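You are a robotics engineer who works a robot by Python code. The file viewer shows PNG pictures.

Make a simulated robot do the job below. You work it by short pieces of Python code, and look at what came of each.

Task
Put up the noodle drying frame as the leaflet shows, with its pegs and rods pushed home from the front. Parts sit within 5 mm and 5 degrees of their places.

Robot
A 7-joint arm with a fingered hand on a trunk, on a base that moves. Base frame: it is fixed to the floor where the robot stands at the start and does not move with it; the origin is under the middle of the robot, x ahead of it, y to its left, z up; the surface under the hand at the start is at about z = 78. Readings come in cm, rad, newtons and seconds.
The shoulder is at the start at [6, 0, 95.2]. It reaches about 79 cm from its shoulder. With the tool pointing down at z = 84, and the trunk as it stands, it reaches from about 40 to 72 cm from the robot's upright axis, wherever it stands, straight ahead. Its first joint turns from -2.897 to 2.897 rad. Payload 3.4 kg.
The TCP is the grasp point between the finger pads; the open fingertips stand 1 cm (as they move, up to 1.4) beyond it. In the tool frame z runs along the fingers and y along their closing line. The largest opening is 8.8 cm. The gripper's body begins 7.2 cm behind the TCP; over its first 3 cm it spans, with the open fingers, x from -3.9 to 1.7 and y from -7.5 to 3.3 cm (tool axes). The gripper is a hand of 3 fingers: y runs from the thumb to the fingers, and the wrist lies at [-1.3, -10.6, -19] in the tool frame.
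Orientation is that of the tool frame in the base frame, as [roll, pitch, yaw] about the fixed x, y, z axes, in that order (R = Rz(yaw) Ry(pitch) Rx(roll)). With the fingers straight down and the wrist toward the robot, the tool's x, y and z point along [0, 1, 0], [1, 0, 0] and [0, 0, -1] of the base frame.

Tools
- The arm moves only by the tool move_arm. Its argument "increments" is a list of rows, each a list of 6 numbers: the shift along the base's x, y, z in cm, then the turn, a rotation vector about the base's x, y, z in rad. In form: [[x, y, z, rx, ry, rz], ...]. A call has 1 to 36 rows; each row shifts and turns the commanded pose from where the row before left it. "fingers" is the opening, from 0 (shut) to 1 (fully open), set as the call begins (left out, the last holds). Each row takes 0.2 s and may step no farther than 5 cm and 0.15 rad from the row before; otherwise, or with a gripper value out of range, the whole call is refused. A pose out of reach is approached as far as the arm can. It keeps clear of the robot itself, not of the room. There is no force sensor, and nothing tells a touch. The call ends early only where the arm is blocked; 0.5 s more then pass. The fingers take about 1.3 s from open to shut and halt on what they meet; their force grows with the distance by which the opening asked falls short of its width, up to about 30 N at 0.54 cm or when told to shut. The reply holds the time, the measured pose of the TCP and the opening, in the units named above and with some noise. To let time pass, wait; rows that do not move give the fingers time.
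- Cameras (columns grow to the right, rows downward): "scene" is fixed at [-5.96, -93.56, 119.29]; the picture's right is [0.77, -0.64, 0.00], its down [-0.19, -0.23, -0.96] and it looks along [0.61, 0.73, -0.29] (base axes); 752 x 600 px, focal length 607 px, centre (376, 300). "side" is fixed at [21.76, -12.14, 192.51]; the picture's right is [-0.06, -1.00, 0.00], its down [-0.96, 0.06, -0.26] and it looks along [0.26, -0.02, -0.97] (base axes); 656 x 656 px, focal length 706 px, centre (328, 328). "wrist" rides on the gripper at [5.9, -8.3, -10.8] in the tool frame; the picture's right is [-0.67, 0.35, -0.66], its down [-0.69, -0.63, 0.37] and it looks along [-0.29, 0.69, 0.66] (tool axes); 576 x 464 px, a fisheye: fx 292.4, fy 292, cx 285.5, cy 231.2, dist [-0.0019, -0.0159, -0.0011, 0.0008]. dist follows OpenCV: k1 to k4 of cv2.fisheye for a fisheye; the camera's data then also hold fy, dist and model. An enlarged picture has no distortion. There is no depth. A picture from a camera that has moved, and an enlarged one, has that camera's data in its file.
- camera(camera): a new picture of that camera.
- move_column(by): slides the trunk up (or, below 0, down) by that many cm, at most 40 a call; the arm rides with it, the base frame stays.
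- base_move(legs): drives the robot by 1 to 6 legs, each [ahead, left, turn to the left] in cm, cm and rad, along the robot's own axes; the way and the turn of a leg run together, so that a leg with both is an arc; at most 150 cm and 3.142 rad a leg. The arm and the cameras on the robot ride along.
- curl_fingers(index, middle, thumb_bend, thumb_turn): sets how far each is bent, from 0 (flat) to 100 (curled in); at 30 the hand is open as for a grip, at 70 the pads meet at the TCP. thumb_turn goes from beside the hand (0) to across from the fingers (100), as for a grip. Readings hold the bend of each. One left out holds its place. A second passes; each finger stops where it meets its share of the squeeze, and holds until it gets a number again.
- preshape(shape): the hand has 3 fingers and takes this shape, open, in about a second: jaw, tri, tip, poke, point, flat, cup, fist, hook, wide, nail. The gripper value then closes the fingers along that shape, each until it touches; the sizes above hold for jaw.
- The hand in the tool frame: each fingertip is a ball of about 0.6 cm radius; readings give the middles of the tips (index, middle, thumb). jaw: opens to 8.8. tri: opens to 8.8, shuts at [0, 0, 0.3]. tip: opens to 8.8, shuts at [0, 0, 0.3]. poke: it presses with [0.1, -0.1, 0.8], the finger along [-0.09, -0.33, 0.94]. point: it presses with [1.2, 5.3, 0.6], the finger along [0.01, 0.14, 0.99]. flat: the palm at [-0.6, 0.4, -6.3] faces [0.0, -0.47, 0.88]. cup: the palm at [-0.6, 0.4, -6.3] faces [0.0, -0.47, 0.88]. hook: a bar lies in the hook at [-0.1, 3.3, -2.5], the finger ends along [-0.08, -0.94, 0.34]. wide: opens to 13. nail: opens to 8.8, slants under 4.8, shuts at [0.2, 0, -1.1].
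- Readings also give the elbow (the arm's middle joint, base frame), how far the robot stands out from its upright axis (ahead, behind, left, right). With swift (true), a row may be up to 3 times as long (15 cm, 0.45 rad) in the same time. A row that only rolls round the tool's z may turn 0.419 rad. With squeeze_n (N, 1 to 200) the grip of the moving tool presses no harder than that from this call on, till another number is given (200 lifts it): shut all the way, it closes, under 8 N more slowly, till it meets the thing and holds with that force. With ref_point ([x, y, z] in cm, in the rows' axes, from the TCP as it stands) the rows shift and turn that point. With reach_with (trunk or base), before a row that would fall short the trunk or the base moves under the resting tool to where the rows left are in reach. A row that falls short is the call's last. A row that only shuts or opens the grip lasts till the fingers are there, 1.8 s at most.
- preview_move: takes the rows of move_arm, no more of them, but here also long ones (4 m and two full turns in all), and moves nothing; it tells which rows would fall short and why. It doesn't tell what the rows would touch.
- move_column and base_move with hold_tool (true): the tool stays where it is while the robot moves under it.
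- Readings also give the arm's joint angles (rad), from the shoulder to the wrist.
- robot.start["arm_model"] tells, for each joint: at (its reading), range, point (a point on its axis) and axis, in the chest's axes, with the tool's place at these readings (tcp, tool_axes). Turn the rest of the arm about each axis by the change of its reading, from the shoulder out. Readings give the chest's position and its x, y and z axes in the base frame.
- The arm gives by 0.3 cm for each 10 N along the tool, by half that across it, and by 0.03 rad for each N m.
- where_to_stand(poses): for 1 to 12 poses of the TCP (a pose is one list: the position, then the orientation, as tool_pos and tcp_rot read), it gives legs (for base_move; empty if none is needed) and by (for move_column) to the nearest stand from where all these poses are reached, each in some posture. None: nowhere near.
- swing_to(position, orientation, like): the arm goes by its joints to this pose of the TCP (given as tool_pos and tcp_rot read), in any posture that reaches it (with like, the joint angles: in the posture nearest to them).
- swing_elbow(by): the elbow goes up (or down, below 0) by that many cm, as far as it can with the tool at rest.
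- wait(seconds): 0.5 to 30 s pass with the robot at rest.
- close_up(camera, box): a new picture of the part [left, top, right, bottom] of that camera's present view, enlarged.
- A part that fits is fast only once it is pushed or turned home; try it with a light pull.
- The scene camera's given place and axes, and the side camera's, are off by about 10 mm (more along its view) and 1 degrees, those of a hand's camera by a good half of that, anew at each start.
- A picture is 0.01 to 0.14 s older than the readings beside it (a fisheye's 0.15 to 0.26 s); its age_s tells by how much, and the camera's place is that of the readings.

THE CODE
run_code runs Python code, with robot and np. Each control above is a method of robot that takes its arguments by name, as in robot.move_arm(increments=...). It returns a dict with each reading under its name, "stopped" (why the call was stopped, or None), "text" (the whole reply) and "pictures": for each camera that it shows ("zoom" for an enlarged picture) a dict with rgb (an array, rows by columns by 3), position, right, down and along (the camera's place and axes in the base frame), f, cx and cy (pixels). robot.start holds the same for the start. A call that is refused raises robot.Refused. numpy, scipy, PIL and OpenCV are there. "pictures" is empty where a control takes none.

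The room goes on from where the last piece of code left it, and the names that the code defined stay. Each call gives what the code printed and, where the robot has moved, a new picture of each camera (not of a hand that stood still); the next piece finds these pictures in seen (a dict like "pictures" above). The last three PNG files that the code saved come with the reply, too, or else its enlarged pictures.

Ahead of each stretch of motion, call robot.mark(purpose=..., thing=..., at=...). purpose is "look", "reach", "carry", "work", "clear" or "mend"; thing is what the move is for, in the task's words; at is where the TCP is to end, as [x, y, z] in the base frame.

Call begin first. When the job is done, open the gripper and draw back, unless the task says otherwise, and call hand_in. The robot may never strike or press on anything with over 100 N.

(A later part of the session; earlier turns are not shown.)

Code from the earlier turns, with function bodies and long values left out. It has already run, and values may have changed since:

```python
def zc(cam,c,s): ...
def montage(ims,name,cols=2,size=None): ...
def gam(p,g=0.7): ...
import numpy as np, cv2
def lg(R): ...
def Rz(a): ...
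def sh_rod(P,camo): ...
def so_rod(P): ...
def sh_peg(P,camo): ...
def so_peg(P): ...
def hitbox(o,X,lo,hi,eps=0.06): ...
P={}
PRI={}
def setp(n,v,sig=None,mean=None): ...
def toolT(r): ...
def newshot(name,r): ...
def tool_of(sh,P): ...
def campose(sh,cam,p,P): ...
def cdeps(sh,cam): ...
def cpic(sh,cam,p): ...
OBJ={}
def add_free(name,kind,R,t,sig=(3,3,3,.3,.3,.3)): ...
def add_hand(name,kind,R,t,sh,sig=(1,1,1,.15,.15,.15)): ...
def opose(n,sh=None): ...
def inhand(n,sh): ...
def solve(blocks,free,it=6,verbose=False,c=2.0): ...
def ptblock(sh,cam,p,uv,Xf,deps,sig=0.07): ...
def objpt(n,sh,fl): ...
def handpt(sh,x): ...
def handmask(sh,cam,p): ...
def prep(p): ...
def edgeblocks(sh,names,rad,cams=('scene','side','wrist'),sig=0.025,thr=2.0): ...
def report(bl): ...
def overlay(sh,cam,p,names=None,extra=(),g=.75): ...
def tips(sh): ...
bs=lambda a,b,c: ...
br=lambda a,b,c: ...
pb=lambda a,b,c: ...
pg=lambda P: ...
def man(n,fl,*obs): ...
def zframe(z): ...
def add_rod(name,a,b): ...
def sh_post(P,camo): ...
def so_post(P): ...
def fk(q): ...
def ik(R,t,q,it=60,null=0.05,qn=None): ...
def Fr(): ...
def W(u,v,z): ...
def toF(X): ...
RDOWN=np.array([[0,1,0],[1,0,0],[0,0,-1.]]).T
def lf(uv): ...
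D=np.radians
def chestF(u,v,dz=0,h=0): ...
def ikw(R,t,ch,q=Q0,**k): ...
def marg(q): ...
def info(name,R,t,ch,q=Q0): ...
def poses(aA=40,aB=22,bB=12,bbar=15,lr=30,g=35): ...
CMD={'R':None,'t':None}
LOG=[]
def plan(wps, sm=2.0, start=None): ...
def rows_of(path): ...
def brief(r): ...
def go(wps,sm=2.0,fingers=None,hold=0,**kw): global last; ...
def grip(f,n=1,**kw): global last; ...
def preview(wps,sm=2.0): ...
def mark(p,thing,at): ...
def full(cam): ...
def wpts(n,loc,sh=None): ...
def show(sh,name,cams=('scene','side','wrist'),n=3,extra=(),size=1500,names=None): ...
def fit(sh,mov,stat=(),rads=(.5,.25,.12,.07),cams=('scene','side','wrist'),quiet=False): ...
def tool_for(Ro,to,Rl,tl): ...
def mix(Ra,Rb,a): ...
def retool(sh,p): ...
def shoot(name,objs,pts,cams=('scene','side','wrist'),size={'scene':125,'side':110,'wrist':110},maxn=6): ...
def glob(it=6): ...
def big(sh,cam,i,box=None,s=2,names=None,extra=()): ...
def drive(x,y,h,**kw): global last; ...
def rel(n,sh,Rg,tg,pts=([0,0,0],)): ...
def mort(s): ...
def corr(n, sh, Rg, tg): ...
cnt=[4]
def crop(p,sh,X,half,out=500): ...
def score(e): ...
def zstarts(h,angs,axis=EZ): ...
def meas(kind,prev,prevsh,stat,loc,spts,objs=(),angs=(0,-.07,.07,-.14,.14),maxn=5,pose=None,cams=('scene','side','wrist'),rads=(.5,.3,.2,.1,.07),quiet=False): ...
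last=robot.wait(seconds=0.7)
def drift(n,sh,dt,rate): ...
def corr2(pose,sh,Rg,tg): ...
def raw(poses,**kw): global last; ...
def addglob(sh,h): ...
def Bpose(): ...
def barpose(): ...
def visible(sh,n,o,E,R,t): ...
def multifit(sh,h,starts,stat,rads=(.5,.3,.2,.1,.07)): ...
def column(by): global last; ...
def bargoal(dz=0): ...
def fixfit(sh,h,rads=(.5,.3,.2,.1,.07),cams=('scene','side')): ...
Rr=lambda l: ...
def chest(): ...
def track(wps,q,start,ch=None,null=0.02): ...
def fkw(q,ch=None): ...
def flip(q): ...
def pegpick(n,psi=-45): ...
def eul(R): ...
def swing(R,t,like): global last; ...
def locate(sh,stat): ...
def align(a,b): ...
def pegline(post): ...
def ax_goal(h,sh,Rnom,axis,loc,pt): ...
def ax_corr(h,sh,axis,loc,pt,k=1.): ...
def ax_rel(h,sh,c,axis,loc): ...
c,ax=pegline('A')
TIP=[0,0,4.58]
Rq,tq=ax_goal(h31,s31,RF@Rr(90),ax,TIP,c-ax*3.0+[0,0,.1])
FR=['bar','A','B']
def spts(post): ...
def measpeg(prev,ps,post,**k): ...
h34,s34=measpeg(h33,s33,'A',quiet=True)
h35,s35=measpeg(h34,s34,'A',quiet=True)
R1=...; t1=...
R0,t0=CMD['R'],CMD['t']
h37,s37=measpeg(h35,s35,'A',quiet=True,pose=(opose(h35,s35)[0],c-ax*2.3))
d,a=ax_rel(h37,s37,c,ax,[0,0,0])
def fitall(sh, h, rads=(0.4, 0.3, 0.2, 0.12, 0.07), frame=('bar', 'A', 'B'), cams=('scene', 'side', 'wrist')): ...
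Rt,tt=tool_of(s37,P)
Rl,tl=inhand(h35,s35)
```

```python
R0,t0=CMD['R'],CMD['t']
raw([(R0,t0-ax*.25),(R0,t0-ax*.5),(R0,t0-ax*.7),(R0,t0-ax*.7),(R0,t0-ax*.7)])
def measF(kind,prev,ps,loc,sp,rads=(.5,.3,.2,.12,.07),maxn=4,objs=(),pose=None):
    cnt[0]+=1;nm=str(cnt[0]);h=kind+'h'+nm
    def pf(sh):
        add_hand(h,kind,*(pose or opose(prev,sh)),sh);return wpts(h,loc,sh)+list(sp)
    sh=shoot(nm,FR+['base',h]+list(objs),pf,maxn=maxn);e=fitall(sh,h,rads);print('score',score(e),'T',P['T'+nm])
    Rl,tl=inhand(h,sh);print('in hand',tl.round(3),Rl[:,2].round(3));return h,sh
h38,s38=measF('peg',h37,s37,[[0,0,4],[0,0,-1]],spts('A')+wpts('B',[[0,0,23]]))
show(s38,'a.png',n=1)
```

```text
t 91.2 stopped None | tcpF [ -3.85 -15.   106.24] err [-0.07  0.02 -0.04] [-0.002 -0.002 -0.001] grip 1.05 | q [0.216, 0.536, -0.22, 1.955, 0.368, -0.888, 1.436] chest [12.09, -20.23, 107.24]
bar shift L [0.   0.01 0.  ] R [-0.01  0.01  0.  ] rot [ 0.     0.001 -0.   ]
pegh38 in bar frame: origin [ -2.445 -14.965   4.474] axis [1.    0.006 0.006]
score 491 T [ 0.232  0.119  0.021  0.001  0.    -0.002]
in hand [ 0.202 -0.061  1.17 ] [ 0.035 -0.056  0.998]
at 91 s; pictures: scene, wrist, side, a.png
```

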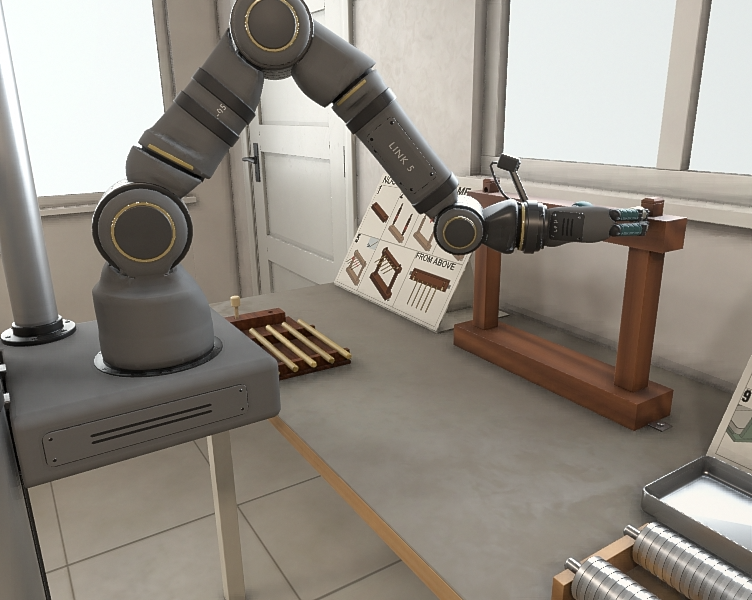

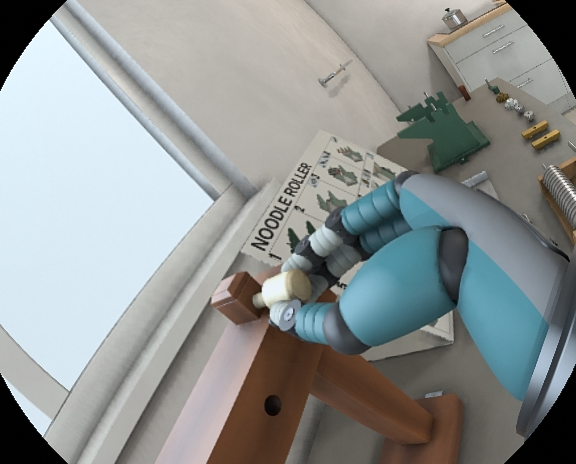

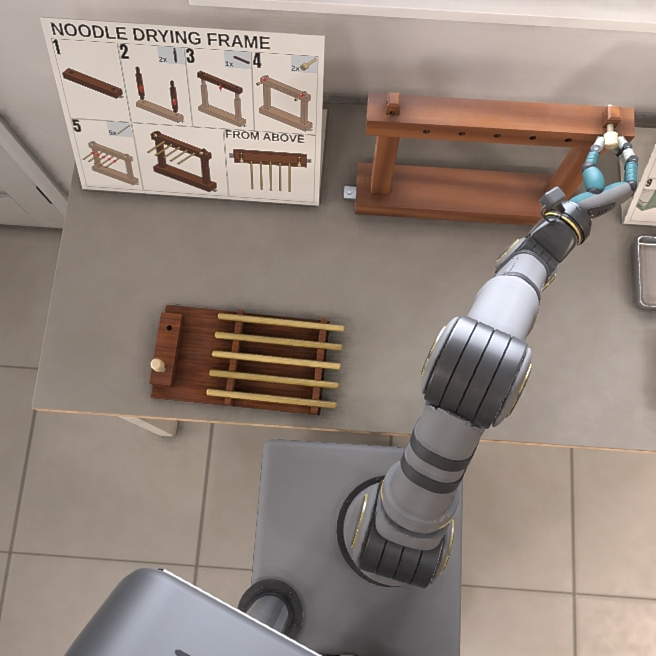

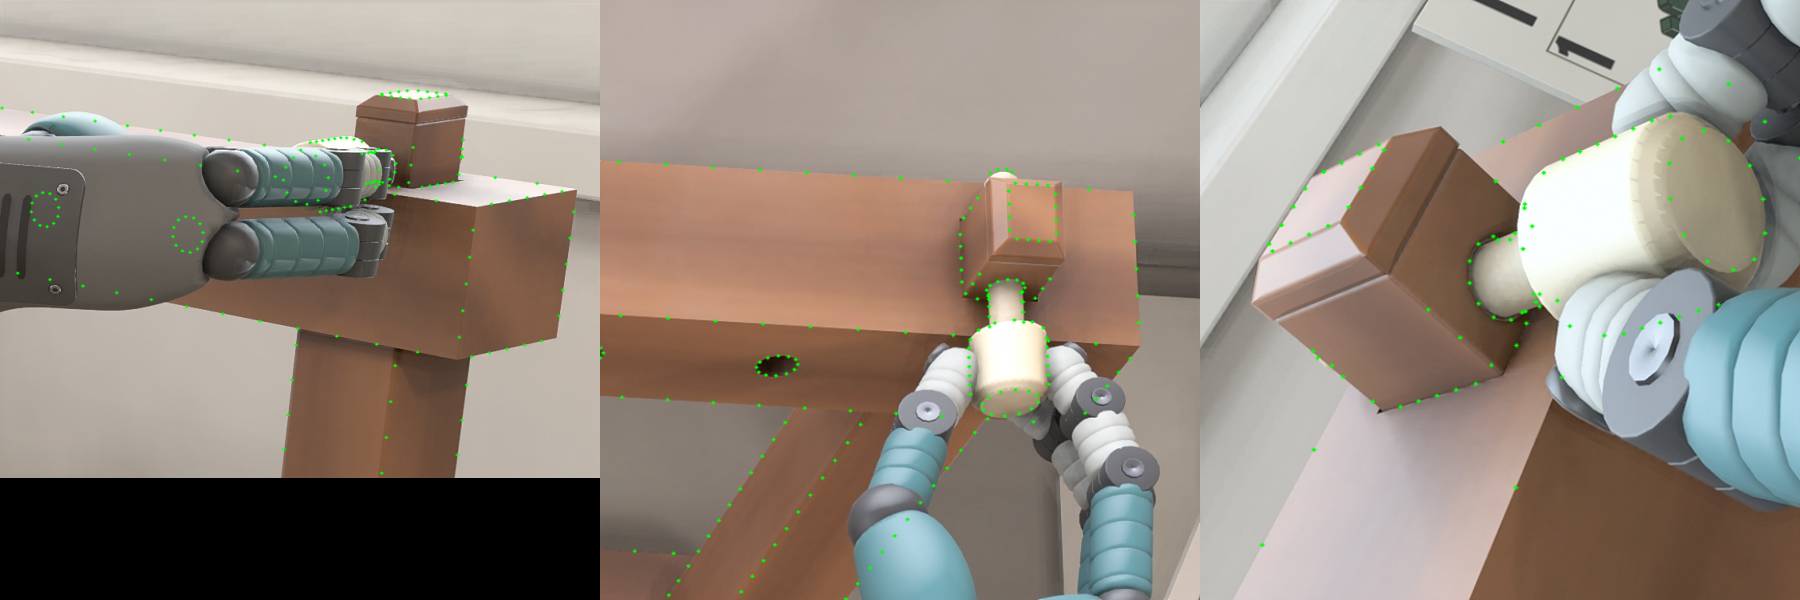

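```python
R0,t0=CMD['R'],CMD['t']
go([(R0,t0+ax*1.55,.4)],sm=1,hold=2)
h39,s39=measF('peg',h38,s38,[[0,0,4],[0,0,-1]],spts('A')+wpts('B',[[0,0,23]]),rads=(.8,.6,.4,.3,.2,.12,.07))
show(s39,'a.png',n=1)
```

```text
t 92.7 stopped None | tcpF [ -2.73 -15.18 106.29] err [-0.52 -0.11  0.01] [ 0.001 -0.002 -0.001] grip 0.98 | q [0.209, 0.565, -0.216, 1.902, 0.396, -0.867, 1.417] chest [12.03, -20.31, 107.29]
bar shift L [0.41 0.01 0.04] R [0.65 0.01 0.03] rot [0.    0.025 0.008]
pegh39 in bar frame: origin [ -2.111 -14.981   4.395] axis [ 1.     0.006 -0.009]
score 504 T [ 0.055 -0.054  0.023 -0.001  0.001 -0.002]
in hand [ 0.195 -0.052  1.101] [-0.005 -0.066  0.998]
at 93 s; pictures: scene, wrist, side, a.png
```

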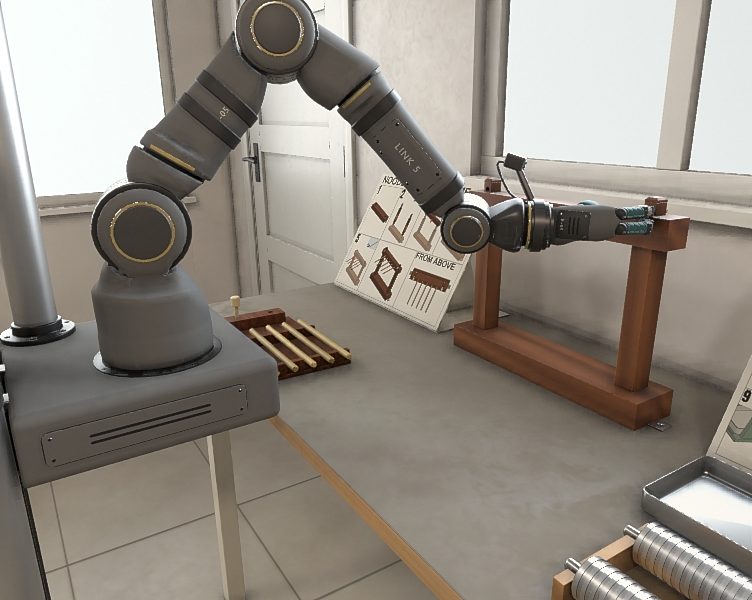

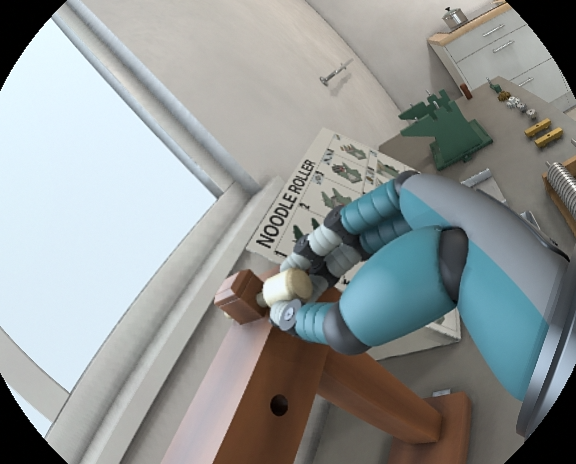

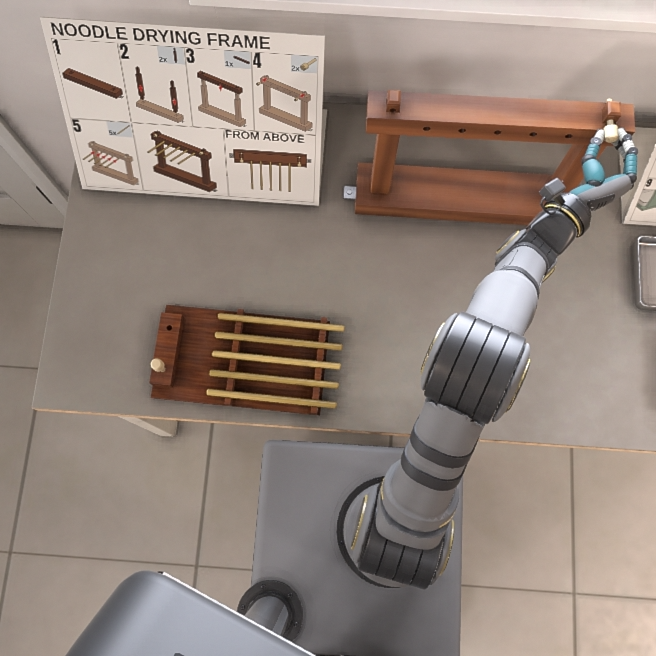

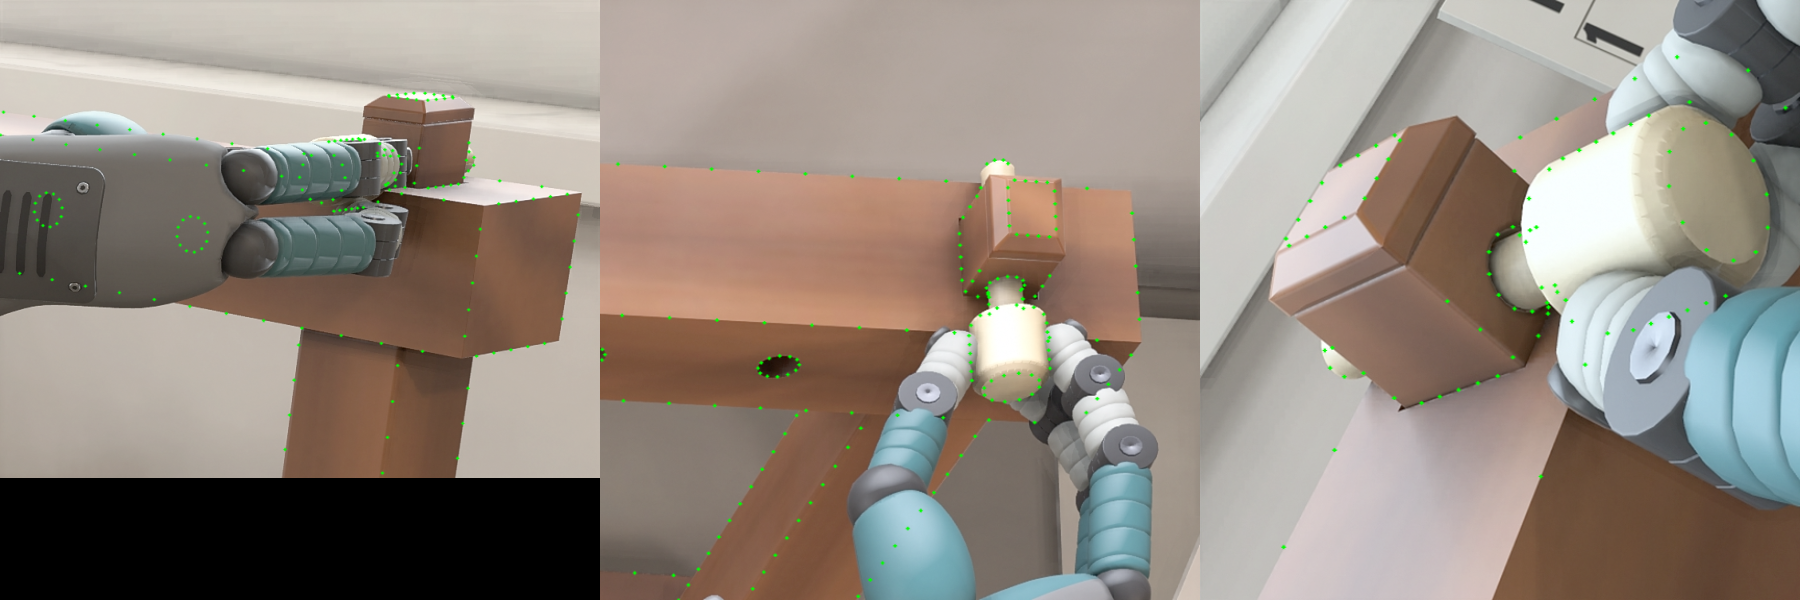

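```python
R0,t0=CMD['R'],CMD['t']
go([(R0,t0-ax*1.45,.35)],sm=1,hold=2)
h40,s40=measF('peg',h39,s39,[[0,0,4],[0,0,-1]],spts('A')+wpts('B',[[0,0,23]]))
show(s40,'a.png',n=1)
```

```text
t 94.4 stopped None | tcpF [ -3.68 -15.04 106.29] err [-0.01 -0.03  0.01] [-0.001 -0.002  0.002] grip 0.91 | q [0.216, 0.538, -0.218, 1.951, 0.374, -0.887, 1.433] chest [12.06, -20.36, 107.11]
bar shift L [0.03 0.04 0.  ] R [ 0.01  0.04 -0.  ] rot [ 0.     0.    -0.001]
pegh40 in bar frame: origin [ -2.292 -14.963   4.477] axis [ 0.999 -0.011 -0.032]
score 487 T [ 0.168  0.085  0.08  -0.     0.    -0.001]
in hand [ 0.188 -0.035  1.22 ] [-0.002 -0.038  0.999]
at 94 s; pictures: scene, wrist, side, a.png
```

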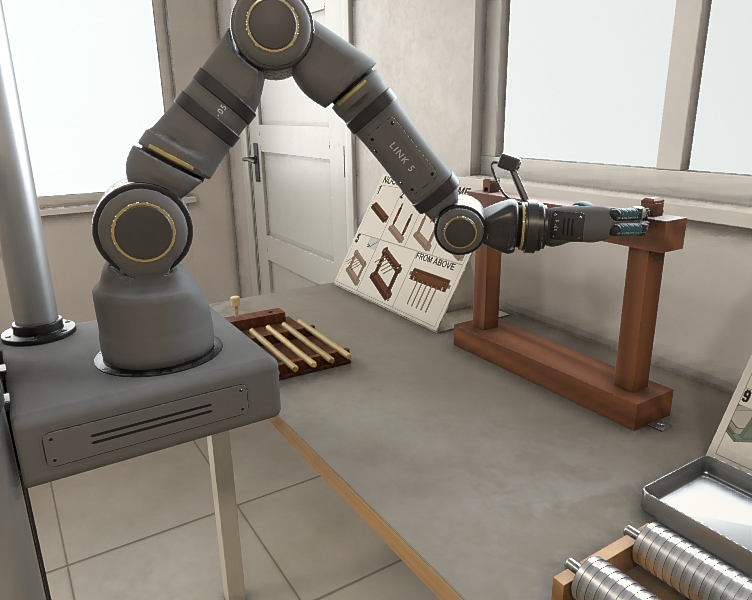

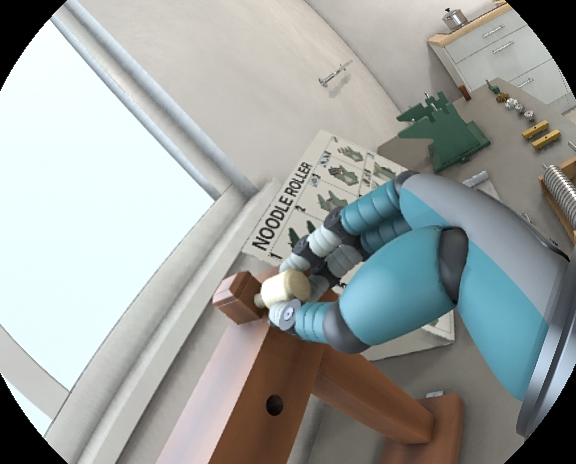

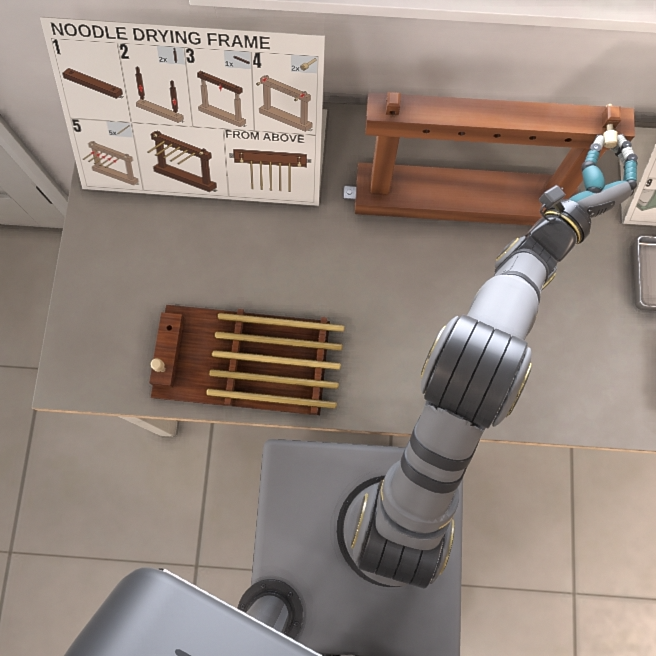

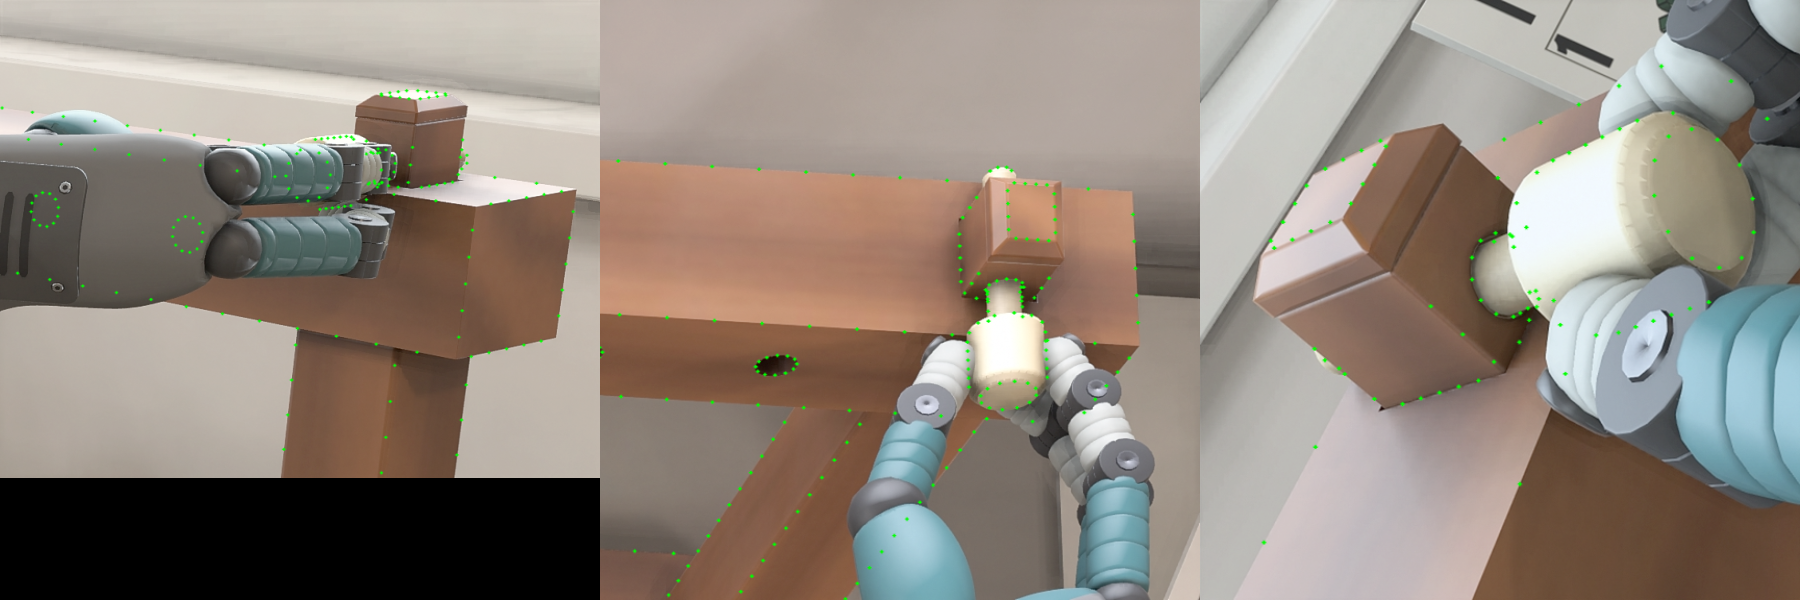

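```python
RF,tF=Fr()
mark('work','first peg',CMD['t']+.22*ax)
go([(CMD['R'],CMD['t']+.22*ax,1.,.3)],hold=1)
mark('clear','first peg',CMD['t']-5*ax)
grip(.4,n=1)
go([(CMD['R'],CMD['t']-5*ax,7.,.3)])
print(toF(CMD['t']))
sh=shoot('41',FR+['base'],spts('A')+spts('B'),maxn=4)
add_free('pegA','peg',*opose('pegh40',s40));sh['objs']['pegA']=()
e=fitall(sh,'pegA');s41=sh
show(sh,'a.png',n=2)
```

```text
t 95.7 stopped None | tcpF [ -3.51 -15.06 106.39] err [-0.06 -0.04  0.11] [-0.001 -0.002  0.002] grip 0.81 | q [0.216, 0.541, -0.216, 1.944, 0.375, -0.883, 1.429] chest [12.05, -20.36, 107.11]
t 97.1 stopped None | tcpF [ -3.52 -15.05 106.39] err [-0.07 -0.03  0.11] [-0.002 -0.002  0.003] grip 3.31 | q [0.216, 0.541, -0.216, 1.944, 0.375, -0.883, 1.429] chest [12.05, -20.35, 107.11]
tips [[0.49, 2.31, 0.44], [-1.01, 2.43, 0.43], [-0.06, -2.49, 0.28]] bend [54.0, 54.0, 55.0, 100.0]
t 98.1 stopped None | tcpF [ -8.48 -15.08 106.36] err [-0.02 -0.05  0.08] [-0.002 -0.002  0.003] grip 3.35 | q [0.246, 0.421, -0.234, 2.149, 0.283, -0.96, 1.491] chest [12.03, -20.35, 107.11]
[ -8.457 -15.03  106.28 ]
bar shift L [ 0.04  0.03 -0.  ] R [-0.    0.03  0.  ] rot [-0.     0.    -0.002]
pegA in bar frame: origin [ -2.203 -14.878   4.4  ] axis [ 0.999 -0.044  0.024]
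at 98 s; pictures: scene, wrist, side, a.png
```

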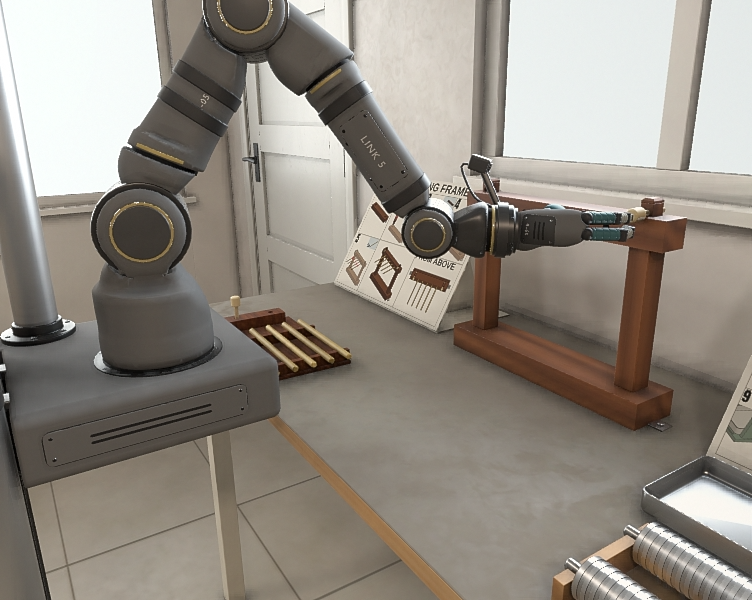

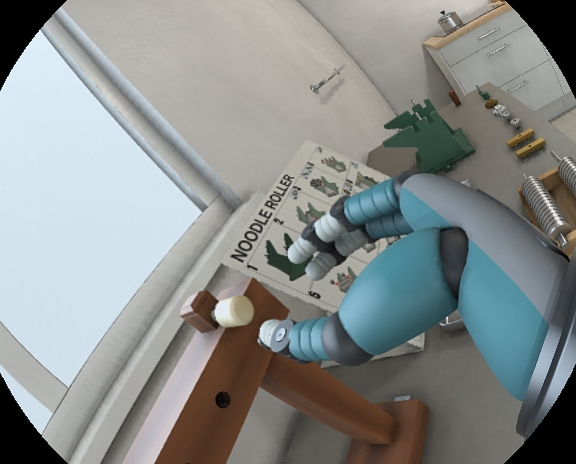

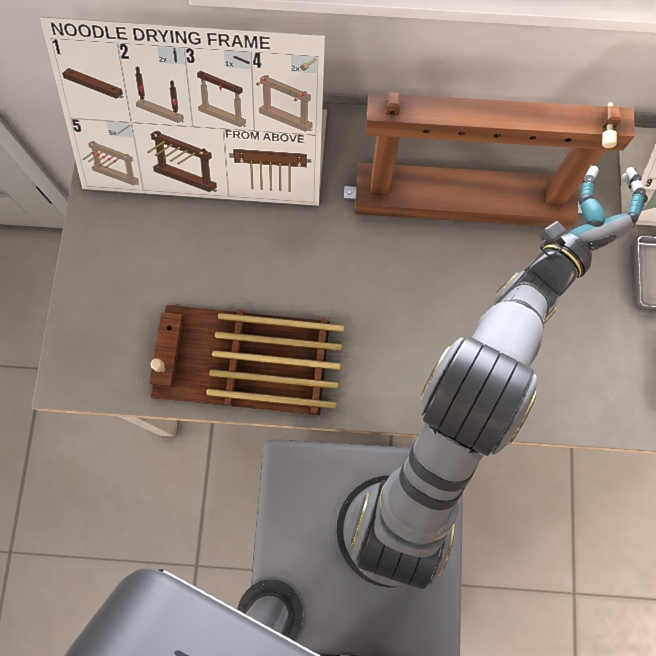

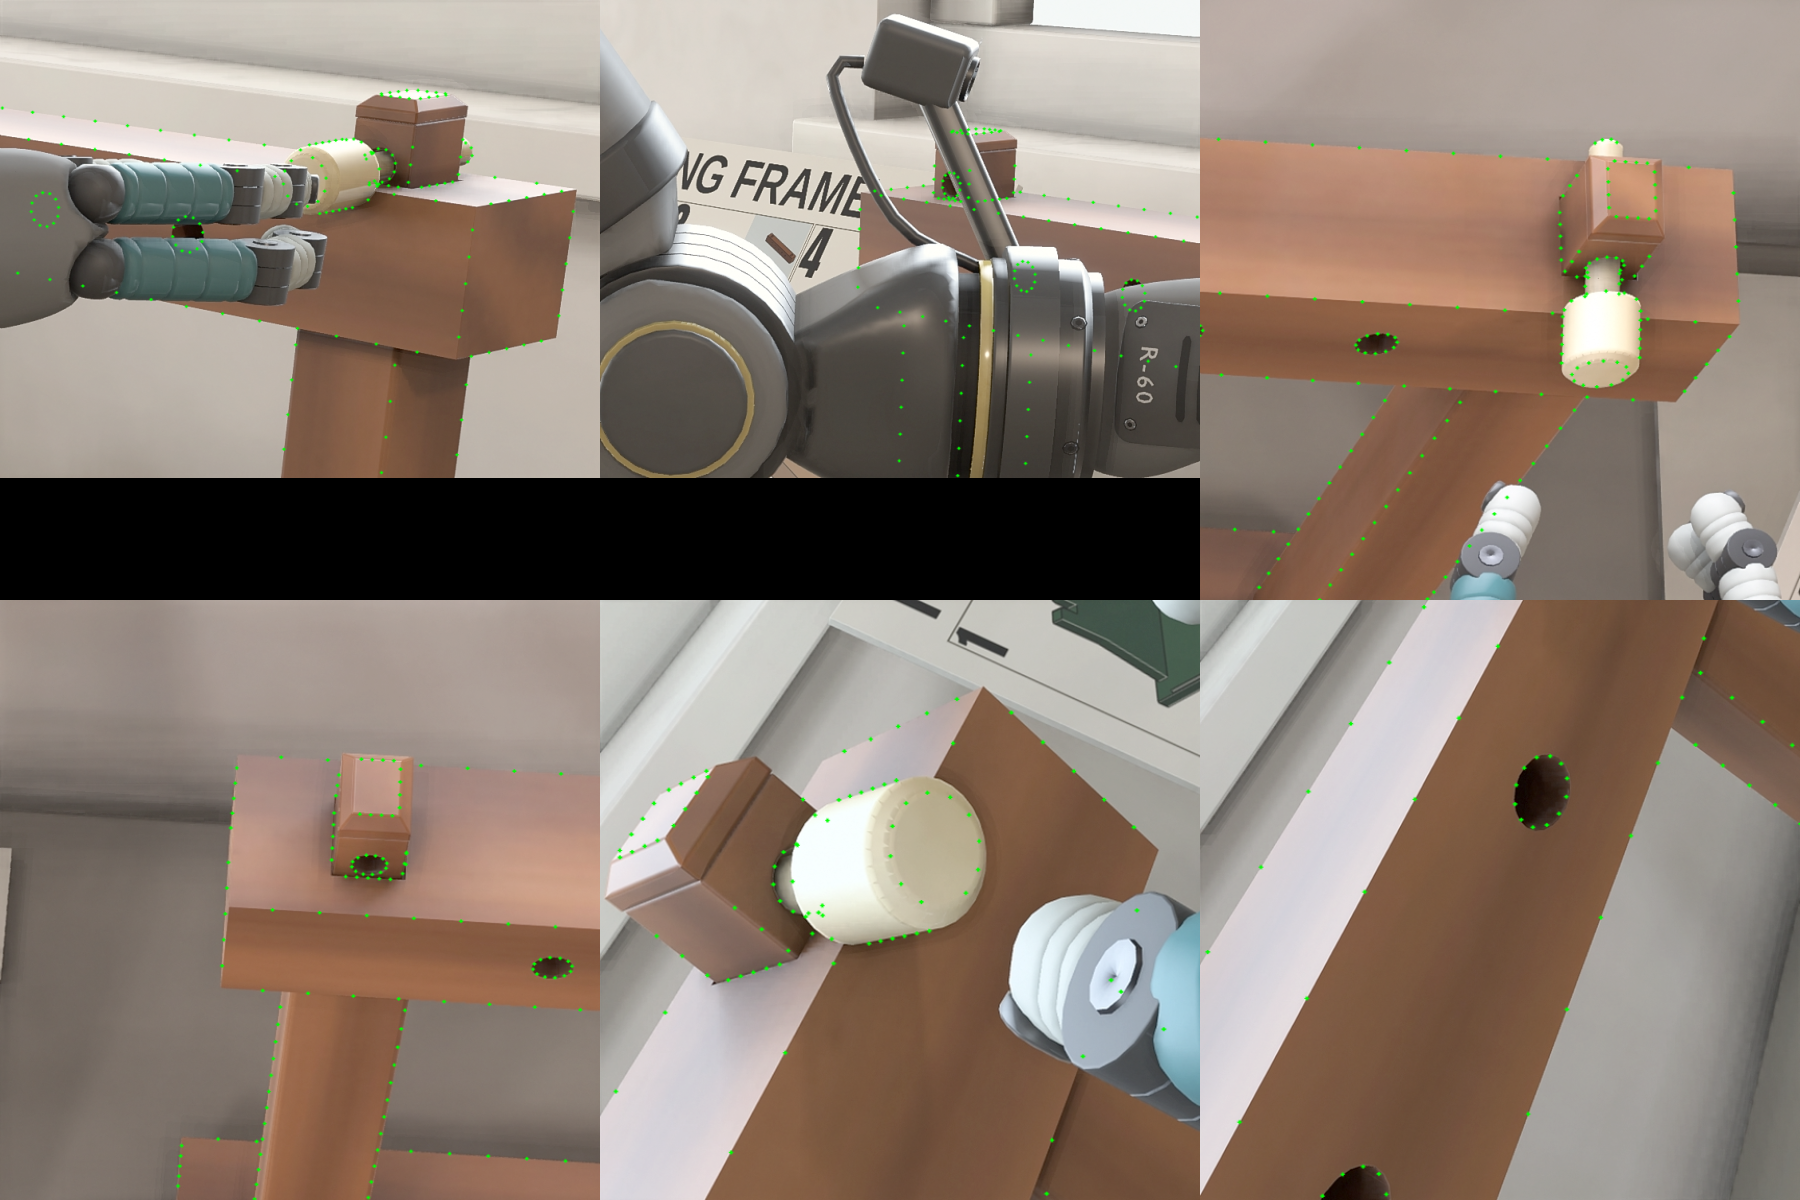

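```python
def pegpick(n,psi=-45):
    R=Fr()[0]@Rz(D(psi))@RDOWN;return R,opose(n)[1]+[0,0,1.3]+R@[0,.1,0]
Rp,tp=pegpick('peg2_0');print(toF(tp))
q=np.array(last['joint angles']);R0,t0=CMD['R'],CMD['t']
for via,k in [(W(-11,15,105),.3),(W(-12,12,104),.3),(W(-14,18,102),.4)]:
    wps=[(R0,W(-10.5,-13,106.3),25,.7),(mix(R0,Rp,k),via,25,.7),(Rp,tp+[0,0,8],25,.7),(Rp,tp+[0,0,3.5],12,.7)]
    Q,err,dq,mg,n=track(wps,q,(R0,t0));print(err,dq,mg,n,Q[-1].round(2))
    ch=chest();d=[np.linalg.norm(t+R@[-1.3,-10.6,-19]-ch[1]-ch[0]@[6.06,0,0]) for R,t in plan(wps,2,(R0,t0))];print(np.round(d,0))
print(Q.round(2))
```

```text
[-34.459  48.515  84.654]
5.537590581425912e-14 0.7847642219253692 0.5645881198070488 7 [-0.85  0.81  0.55  1.53  2.2  -1.44 -0.62]
[33. 30. 26. 29. 37. 44. 46.]
7.817399573468067e-14 0.8329167348083798 0.5650280407145674 7 [-0.85  0.81  0.55  1.53  2.2  -1.44 -0.62]
[33. 30. 25. 27. 37. 44. 46.]
6.545865454469933e-14 0.8319051368930592 0.5649639306329823 7 [-0.85  0.81  0.55  1.53  2.2  -1.44 -0.62]
[33. 30. 25. 28. 37. 44. 46.]
[[ 0.25  0.42 -0.23  2.15  0.28 -0.96  1.49]
 [ 0.15  0.31 -0.21  2.3   0.37 -0.97  1.35]
 [-0.13  0.09 -0.06  2.5   0.82 -0.93  0.84]
 [-0.46  0.06  0.26  2.39  1.66 -1.01  0.07]
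 [-0.69  0.38  0.47  1.98  2.11 -1.26 -0.41]
 [-0.82  0.71  0.55  1.62  2.21 -1.43 -0.6 ]
 [-0.85  0.81  0.55  1.53  2.2  -1.44 -0.62]]
at 98 s; pictures: none, as the robot has not moved
```

```python
for v,w in[(4.5,.13),(25,.7)]:
    wps=[(R0,W(-10.5,-13,106.3),v,w),(mix(R0,Rp,.3),W(-11,15,105),v,w),(Rp,tp+[0,0,8],v,w),(Rp,tp+[0,0,3.5],v/2,w)]
    pa=plan(wps,2,(R0,t0));r=np.array(rows_of(pa));print(len(r),np.linalg.norm(r[:,:3],axis=1).round(1),np.linalg.norm(r[:,3:],axis=1).round(2))
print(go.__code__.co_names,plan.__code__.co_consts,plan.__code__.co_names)
print([ (round(l['time_s'],1)) for l in LOG[-12:]])
```

```text
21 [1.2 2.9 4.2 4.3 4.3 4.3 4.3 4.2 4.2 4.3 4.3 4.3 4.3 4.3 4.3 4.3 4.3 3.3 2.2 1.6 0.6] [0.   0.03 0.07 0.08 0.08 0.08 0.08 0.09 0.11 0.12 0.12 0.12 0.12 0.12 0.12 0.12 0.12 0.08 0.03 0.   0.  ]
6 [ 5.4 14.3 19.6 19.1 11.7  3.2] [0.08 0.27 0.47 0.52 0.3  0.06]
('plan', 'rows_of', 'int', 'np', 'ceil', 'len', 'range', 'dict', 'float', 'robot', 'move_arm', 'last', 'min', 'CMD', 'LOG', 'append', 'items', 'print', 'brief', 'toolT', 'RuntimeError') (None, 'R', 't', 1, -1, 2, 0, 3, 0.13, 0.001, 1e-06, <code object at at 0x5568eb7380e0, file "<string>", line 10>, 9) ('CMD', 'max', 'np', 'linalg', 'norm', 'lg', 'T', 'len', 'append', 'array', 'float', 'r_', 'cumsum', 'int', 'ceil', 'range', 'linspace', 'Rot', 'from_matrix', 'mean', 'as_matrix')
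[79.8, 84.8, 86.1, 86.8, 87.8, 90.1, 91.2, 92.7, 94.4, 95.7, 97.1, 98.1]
at 98 s; pictures: none, as the robot has not moved
```

```python
wps=[(R0,W(-10.5,-13,106.3),4.5,.13),(mix(R0,Rp,.3),W(-10.5,15,105),4.5,.13),(Rp,tp+[0,0,8],4.5,.13),(Rp,tp+[0,0,3.5],2.2,.13)]
Q,err,dq,mg,n=track(wps,q,(R0,t0));print(err,dq,mg,n)
mark('reach','second peg',tp)
go(wps,fingers=.4,hold=2)
sh=shoot('42',['peg2_0','holder'],wpts('peg2_0',[[0,0,0],[0,0,-1.8]]),maxn=3);off=locate(sh,['peg2_0','holder']);s42=sh
show(sh,'a.png',n=2,extra=tips(sh))
```

```text
4.5968202765705806e-14 0.17355215521739364 0.5174059329885023 22
t 103.0 stopped None | tcpF [-34.51  48.64  88.09] err [-0.04  0.13 -0.06] [-0.001  0.    -0.002] grip 3.35 | q [-0.859, 0.805, 0.545, 1.539, 2.21, -1.435, -0.618] chest [12.13, -20.15, 107.16]
('42', 'wrist', 'peg2_0') 42 med|r| mm 0.11 in 1.00
T [-0.19  -0.016  0.072 -0.     0.001 -0.   ] cmd-tool [ 0.068 -0.089  0.01 ] [0.003 0.002 0.002]
at 103 s; pictures: scene, wrist, side, a.png
```

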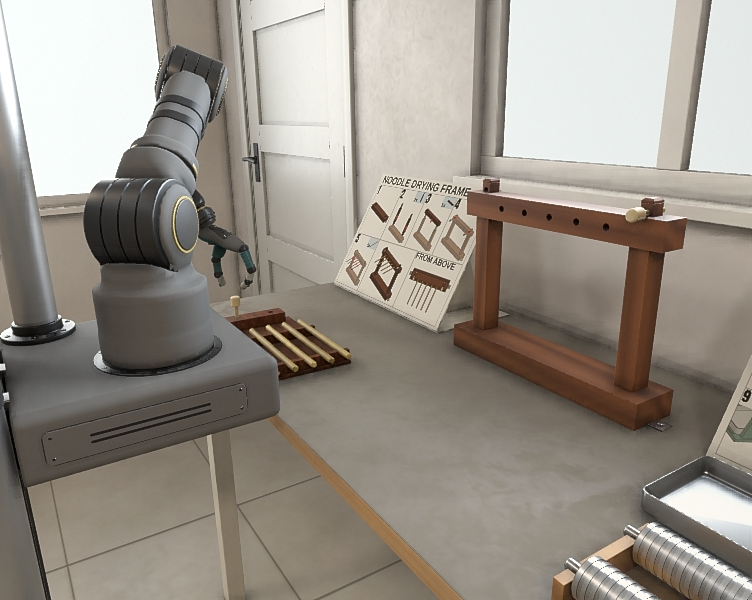

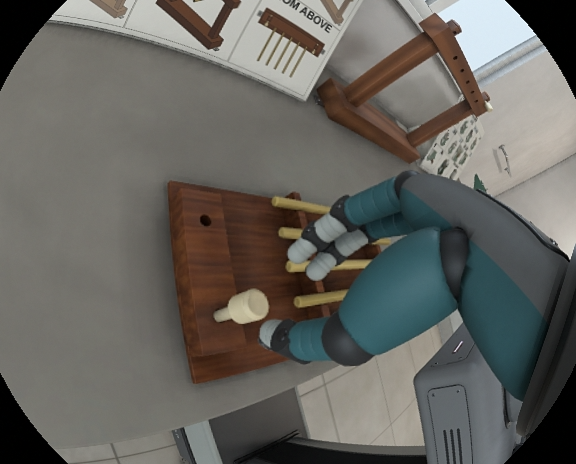

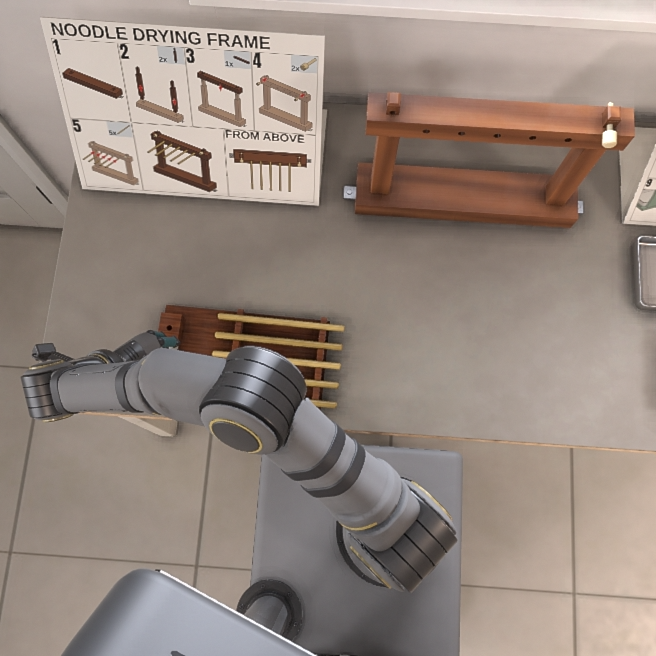

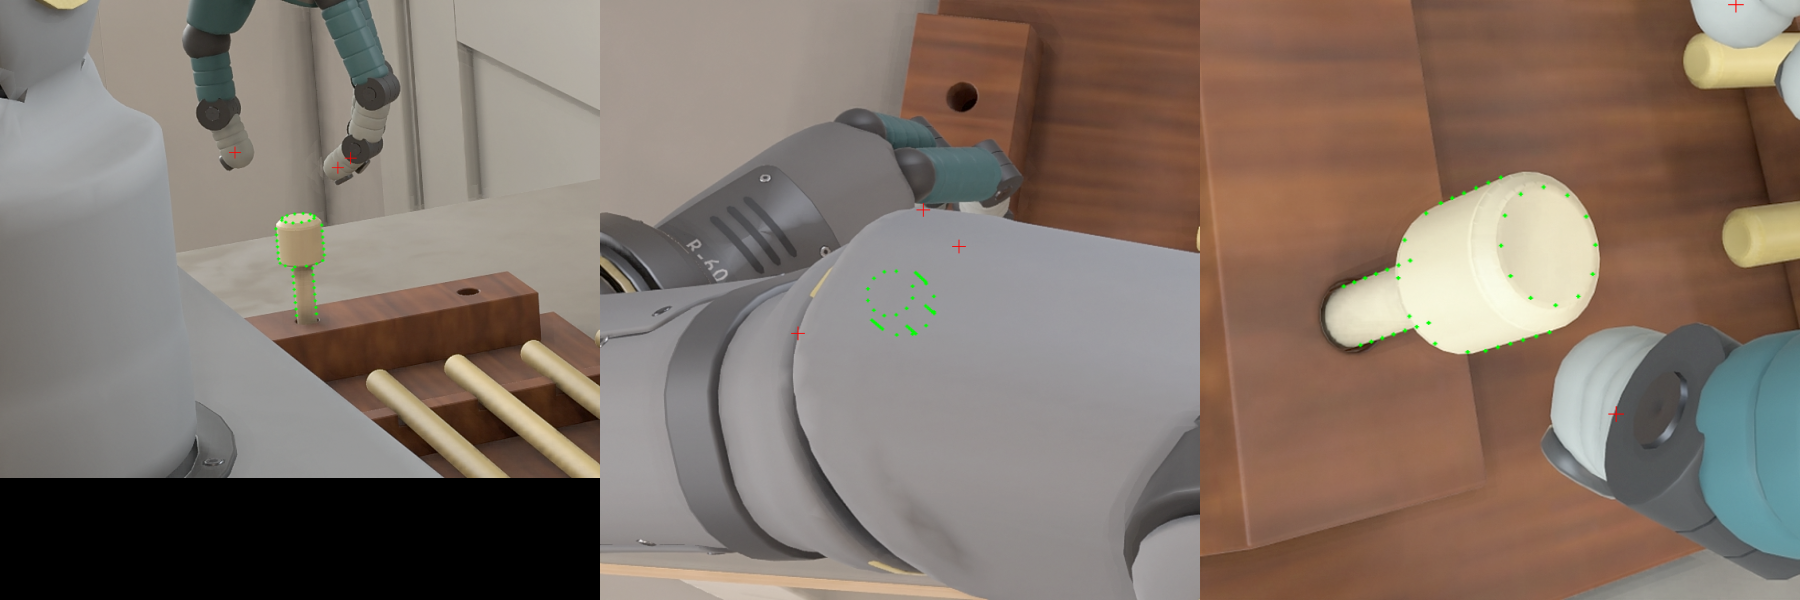

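```python
tg=opose('peg2_0')[1]+[0,0,1.3]+Rp@[-.03,.05,0]+off
go([(Rp,tg,2.,.13)],hold=1)
grip(0,n=2,squeeze_n=14)
h43,s43=meas('peg','peg2_0',None,['holder'],[[0,0,0],[0,0,-1.8]],[],angs=(0,),rads=(.3,.2,.12,.07),maxn=3)
Rl,tl=inhand(h43,s43);print(tl.round(3),Rl[:,2].round(3))
show(s43,'a.png',n=2,extra=tips(s43))
```

```text
t 104.2 stopped None | tcpF [-34.41  48.53  84.67] err [0.04 0.08 0.01] [-0.003 -0.001 -0.002] grip 3.35 | q [-0.874, 0.883, 0.52, 1.534, 2.173, -1.386, -0.569] chest [12.13, -20.15, 107.16]
t 105.8 stopped None | tcpF [-34.41  48.54  84.67] err [0.04 0.09 0.01] [-0.003 -0.001 -0.002] grip 0.9 | q [-0.874, 0.883, 0.52, 1.534, 2.173, -1.384, -0.569] chest [12.13, -20.15, 107.16]
tips [[0.52, 0.88, 0.38], [-0.89, 0.66, 0.3], [0.03, -1.57, 0.25]] bend [67.0, 69.0, 62.0, 100.0]
('41', 'scene', 'pegh41') 44 med|r| mm 0.12 in 0.98
('41', 'wrist', 'pegh41') 35 med|r| mm 0.05 in 0.94
score 72 T [ 0.03  -0.018 -0.005  0.     0.    -0.   ]
[-0.011 -0.241  1.223] [ 0.038 -0.003  0.999]
at 106 s; pictures: scene, wrist, side, a.png
```

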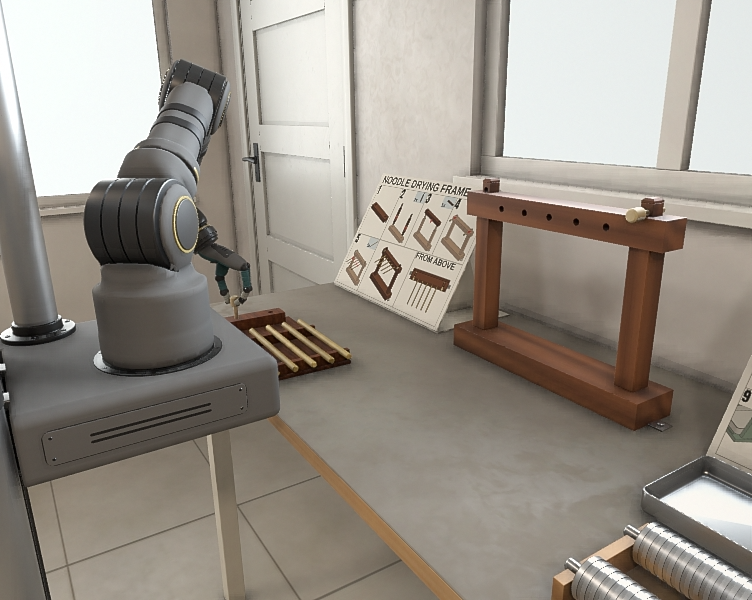

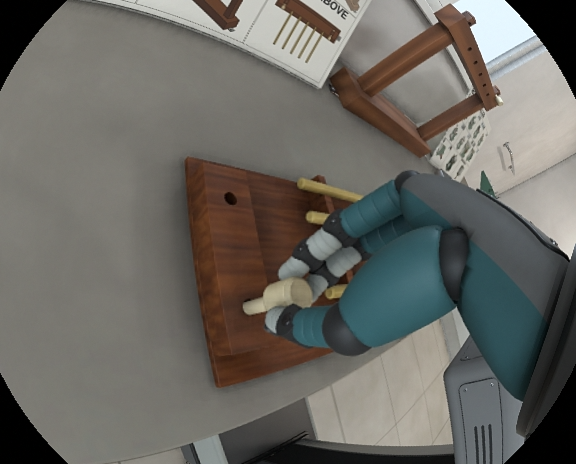

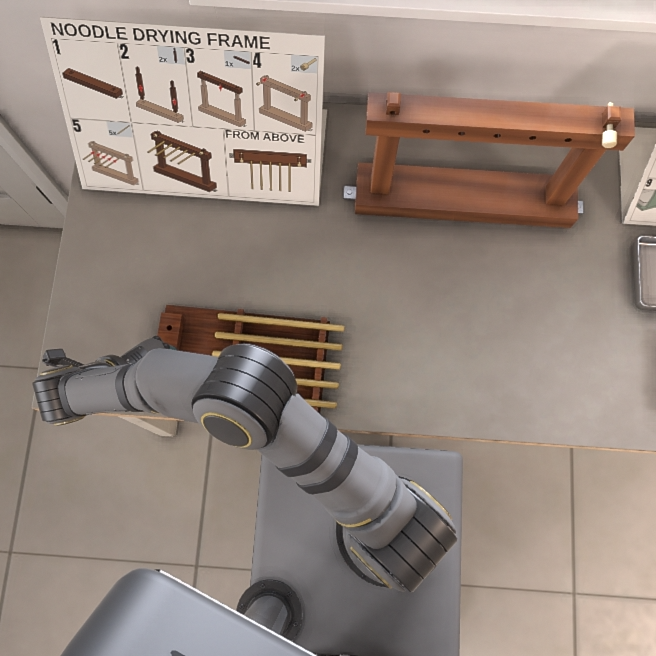

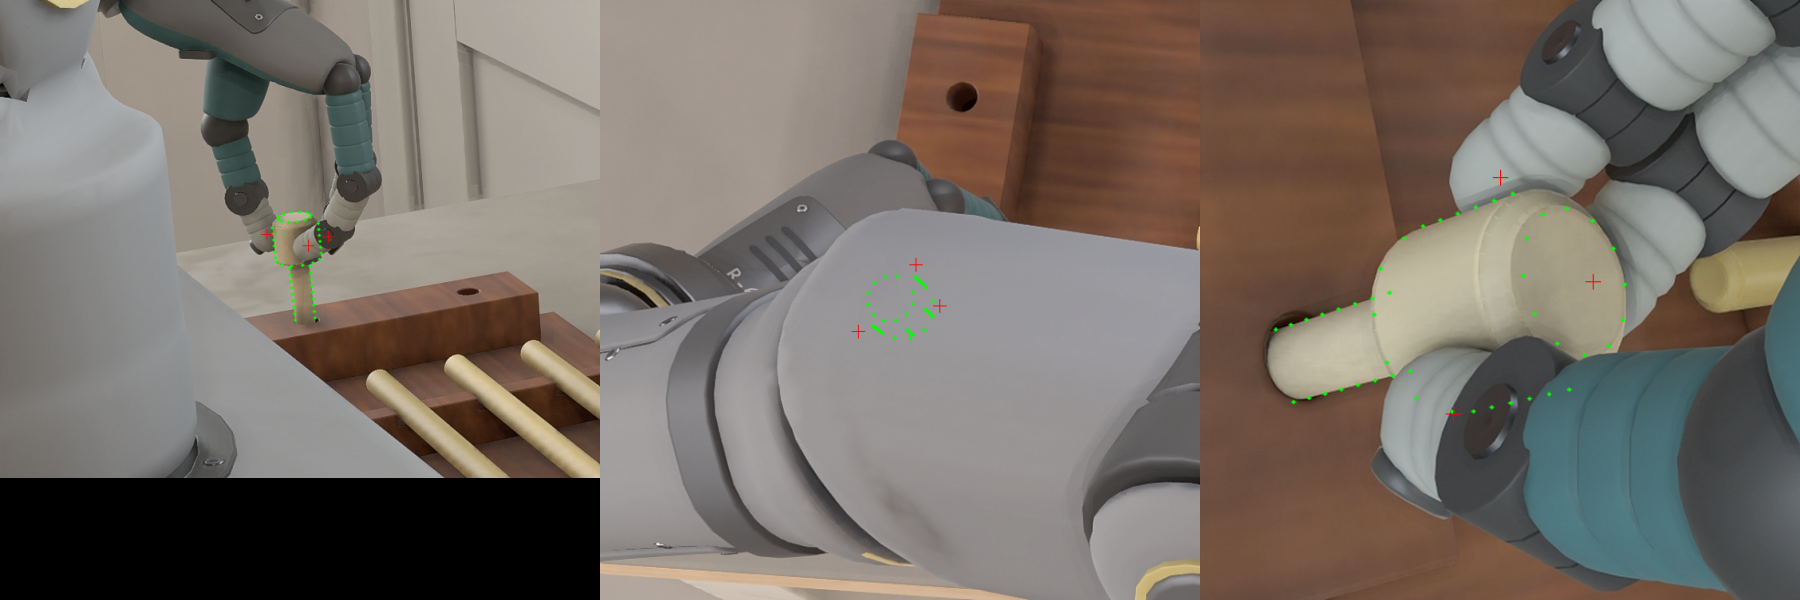

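```python
c,ax=pegline('B');print(toF(c),ax)
Rg,tg=ax_goal(h43,s43,RF@Rr(90),ax,TIP,c-3*ax)
R0,t0=CMD['R'],CMD['t'];q=np.array(last['joint angles'])
wps=[(R0,t0+[0,0,3.4],1.5,.13),(R0,t0+[0,0,7],3.5,.13),(mix(R0,Rg,.6),W(-16,28,102),4.2,.13),(Rg,tg-2*ax,4.,.13),(Rg,tg,1.5,.13)]
Q,err,dq,mg,n=track(wps,q,(R0,t0));print(err,dq,mg,n,Q[-1].round(2))
ch=chest();print(np.round([np.linalg.norm(t+R@[-1.3,-10.6,-19]-ch[1]-ch[0]@[6.06,0,0]) for R,t in plan(wps,2,(R0,t0))],0))
assert err<.01 and dq<.3
mark('carry','second peg',tg+6.2*ax)
go(wps,hold=2)
h44,s44=measpeg(h43,s43,'B');ax_rel(h44,s44,c,ax,TIP)
show(s44,'a.png',n=2,extra=tips(s44))
```

```text
[  0.008  15.009 106.43 ] [ 0.992 -0.124  0.001]
5.842110690547287e-14 0.15988748505116396 0.5421125537408065 21 [-0.37  0.37  0.07  2.21  1.16 -1.31  1.02]
[46. 46. 46. 46. 45. 44. 42. 39. 37. 36. 34. 33. 32. 31. 30. 30. 30. 30. 31. 32. 32.]
t 110.4 stopped None | tcpF [ -8.75  14.76 106.58] err [0.04 0.01 0.1 ] [-0.003 -0.001  0.001] grip 0.91 | q [-0.389, 0.368, 0.056, 2.199, 1.162, -1.309, 1.019] chest [12.03, -20.13, 107.28]
('42', 'scene', 'pegh42') 52 med|r| mm 0.13 in 0.88
('42', 'side', 'pegh42') 55 med|r| mm 0.06 in 1.00
('42', 'wrist', 'pegh42') 51 med|r| mm 0.03 in 1.00
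('42', 'wrist', 'bar') 59 med|r| mm 0.10 in 0.97
('42', 'wrist', 'B') 46 med|r| mm 0.13 in 0.96
score 135 T [ 0.146  0.064 -0.124  0.003  0.001 -0.   ]
in-hand change [ 0.008  0.035 -0.052] [-0.016 -0.047 -0.025]
pegh42 tip rel (u,v,z) [-2.943 -0.07  -0.112] axis err (v,z) [-0.016 -0.047]
at 110 s; pictures: scene, wrist, side, a.png
```

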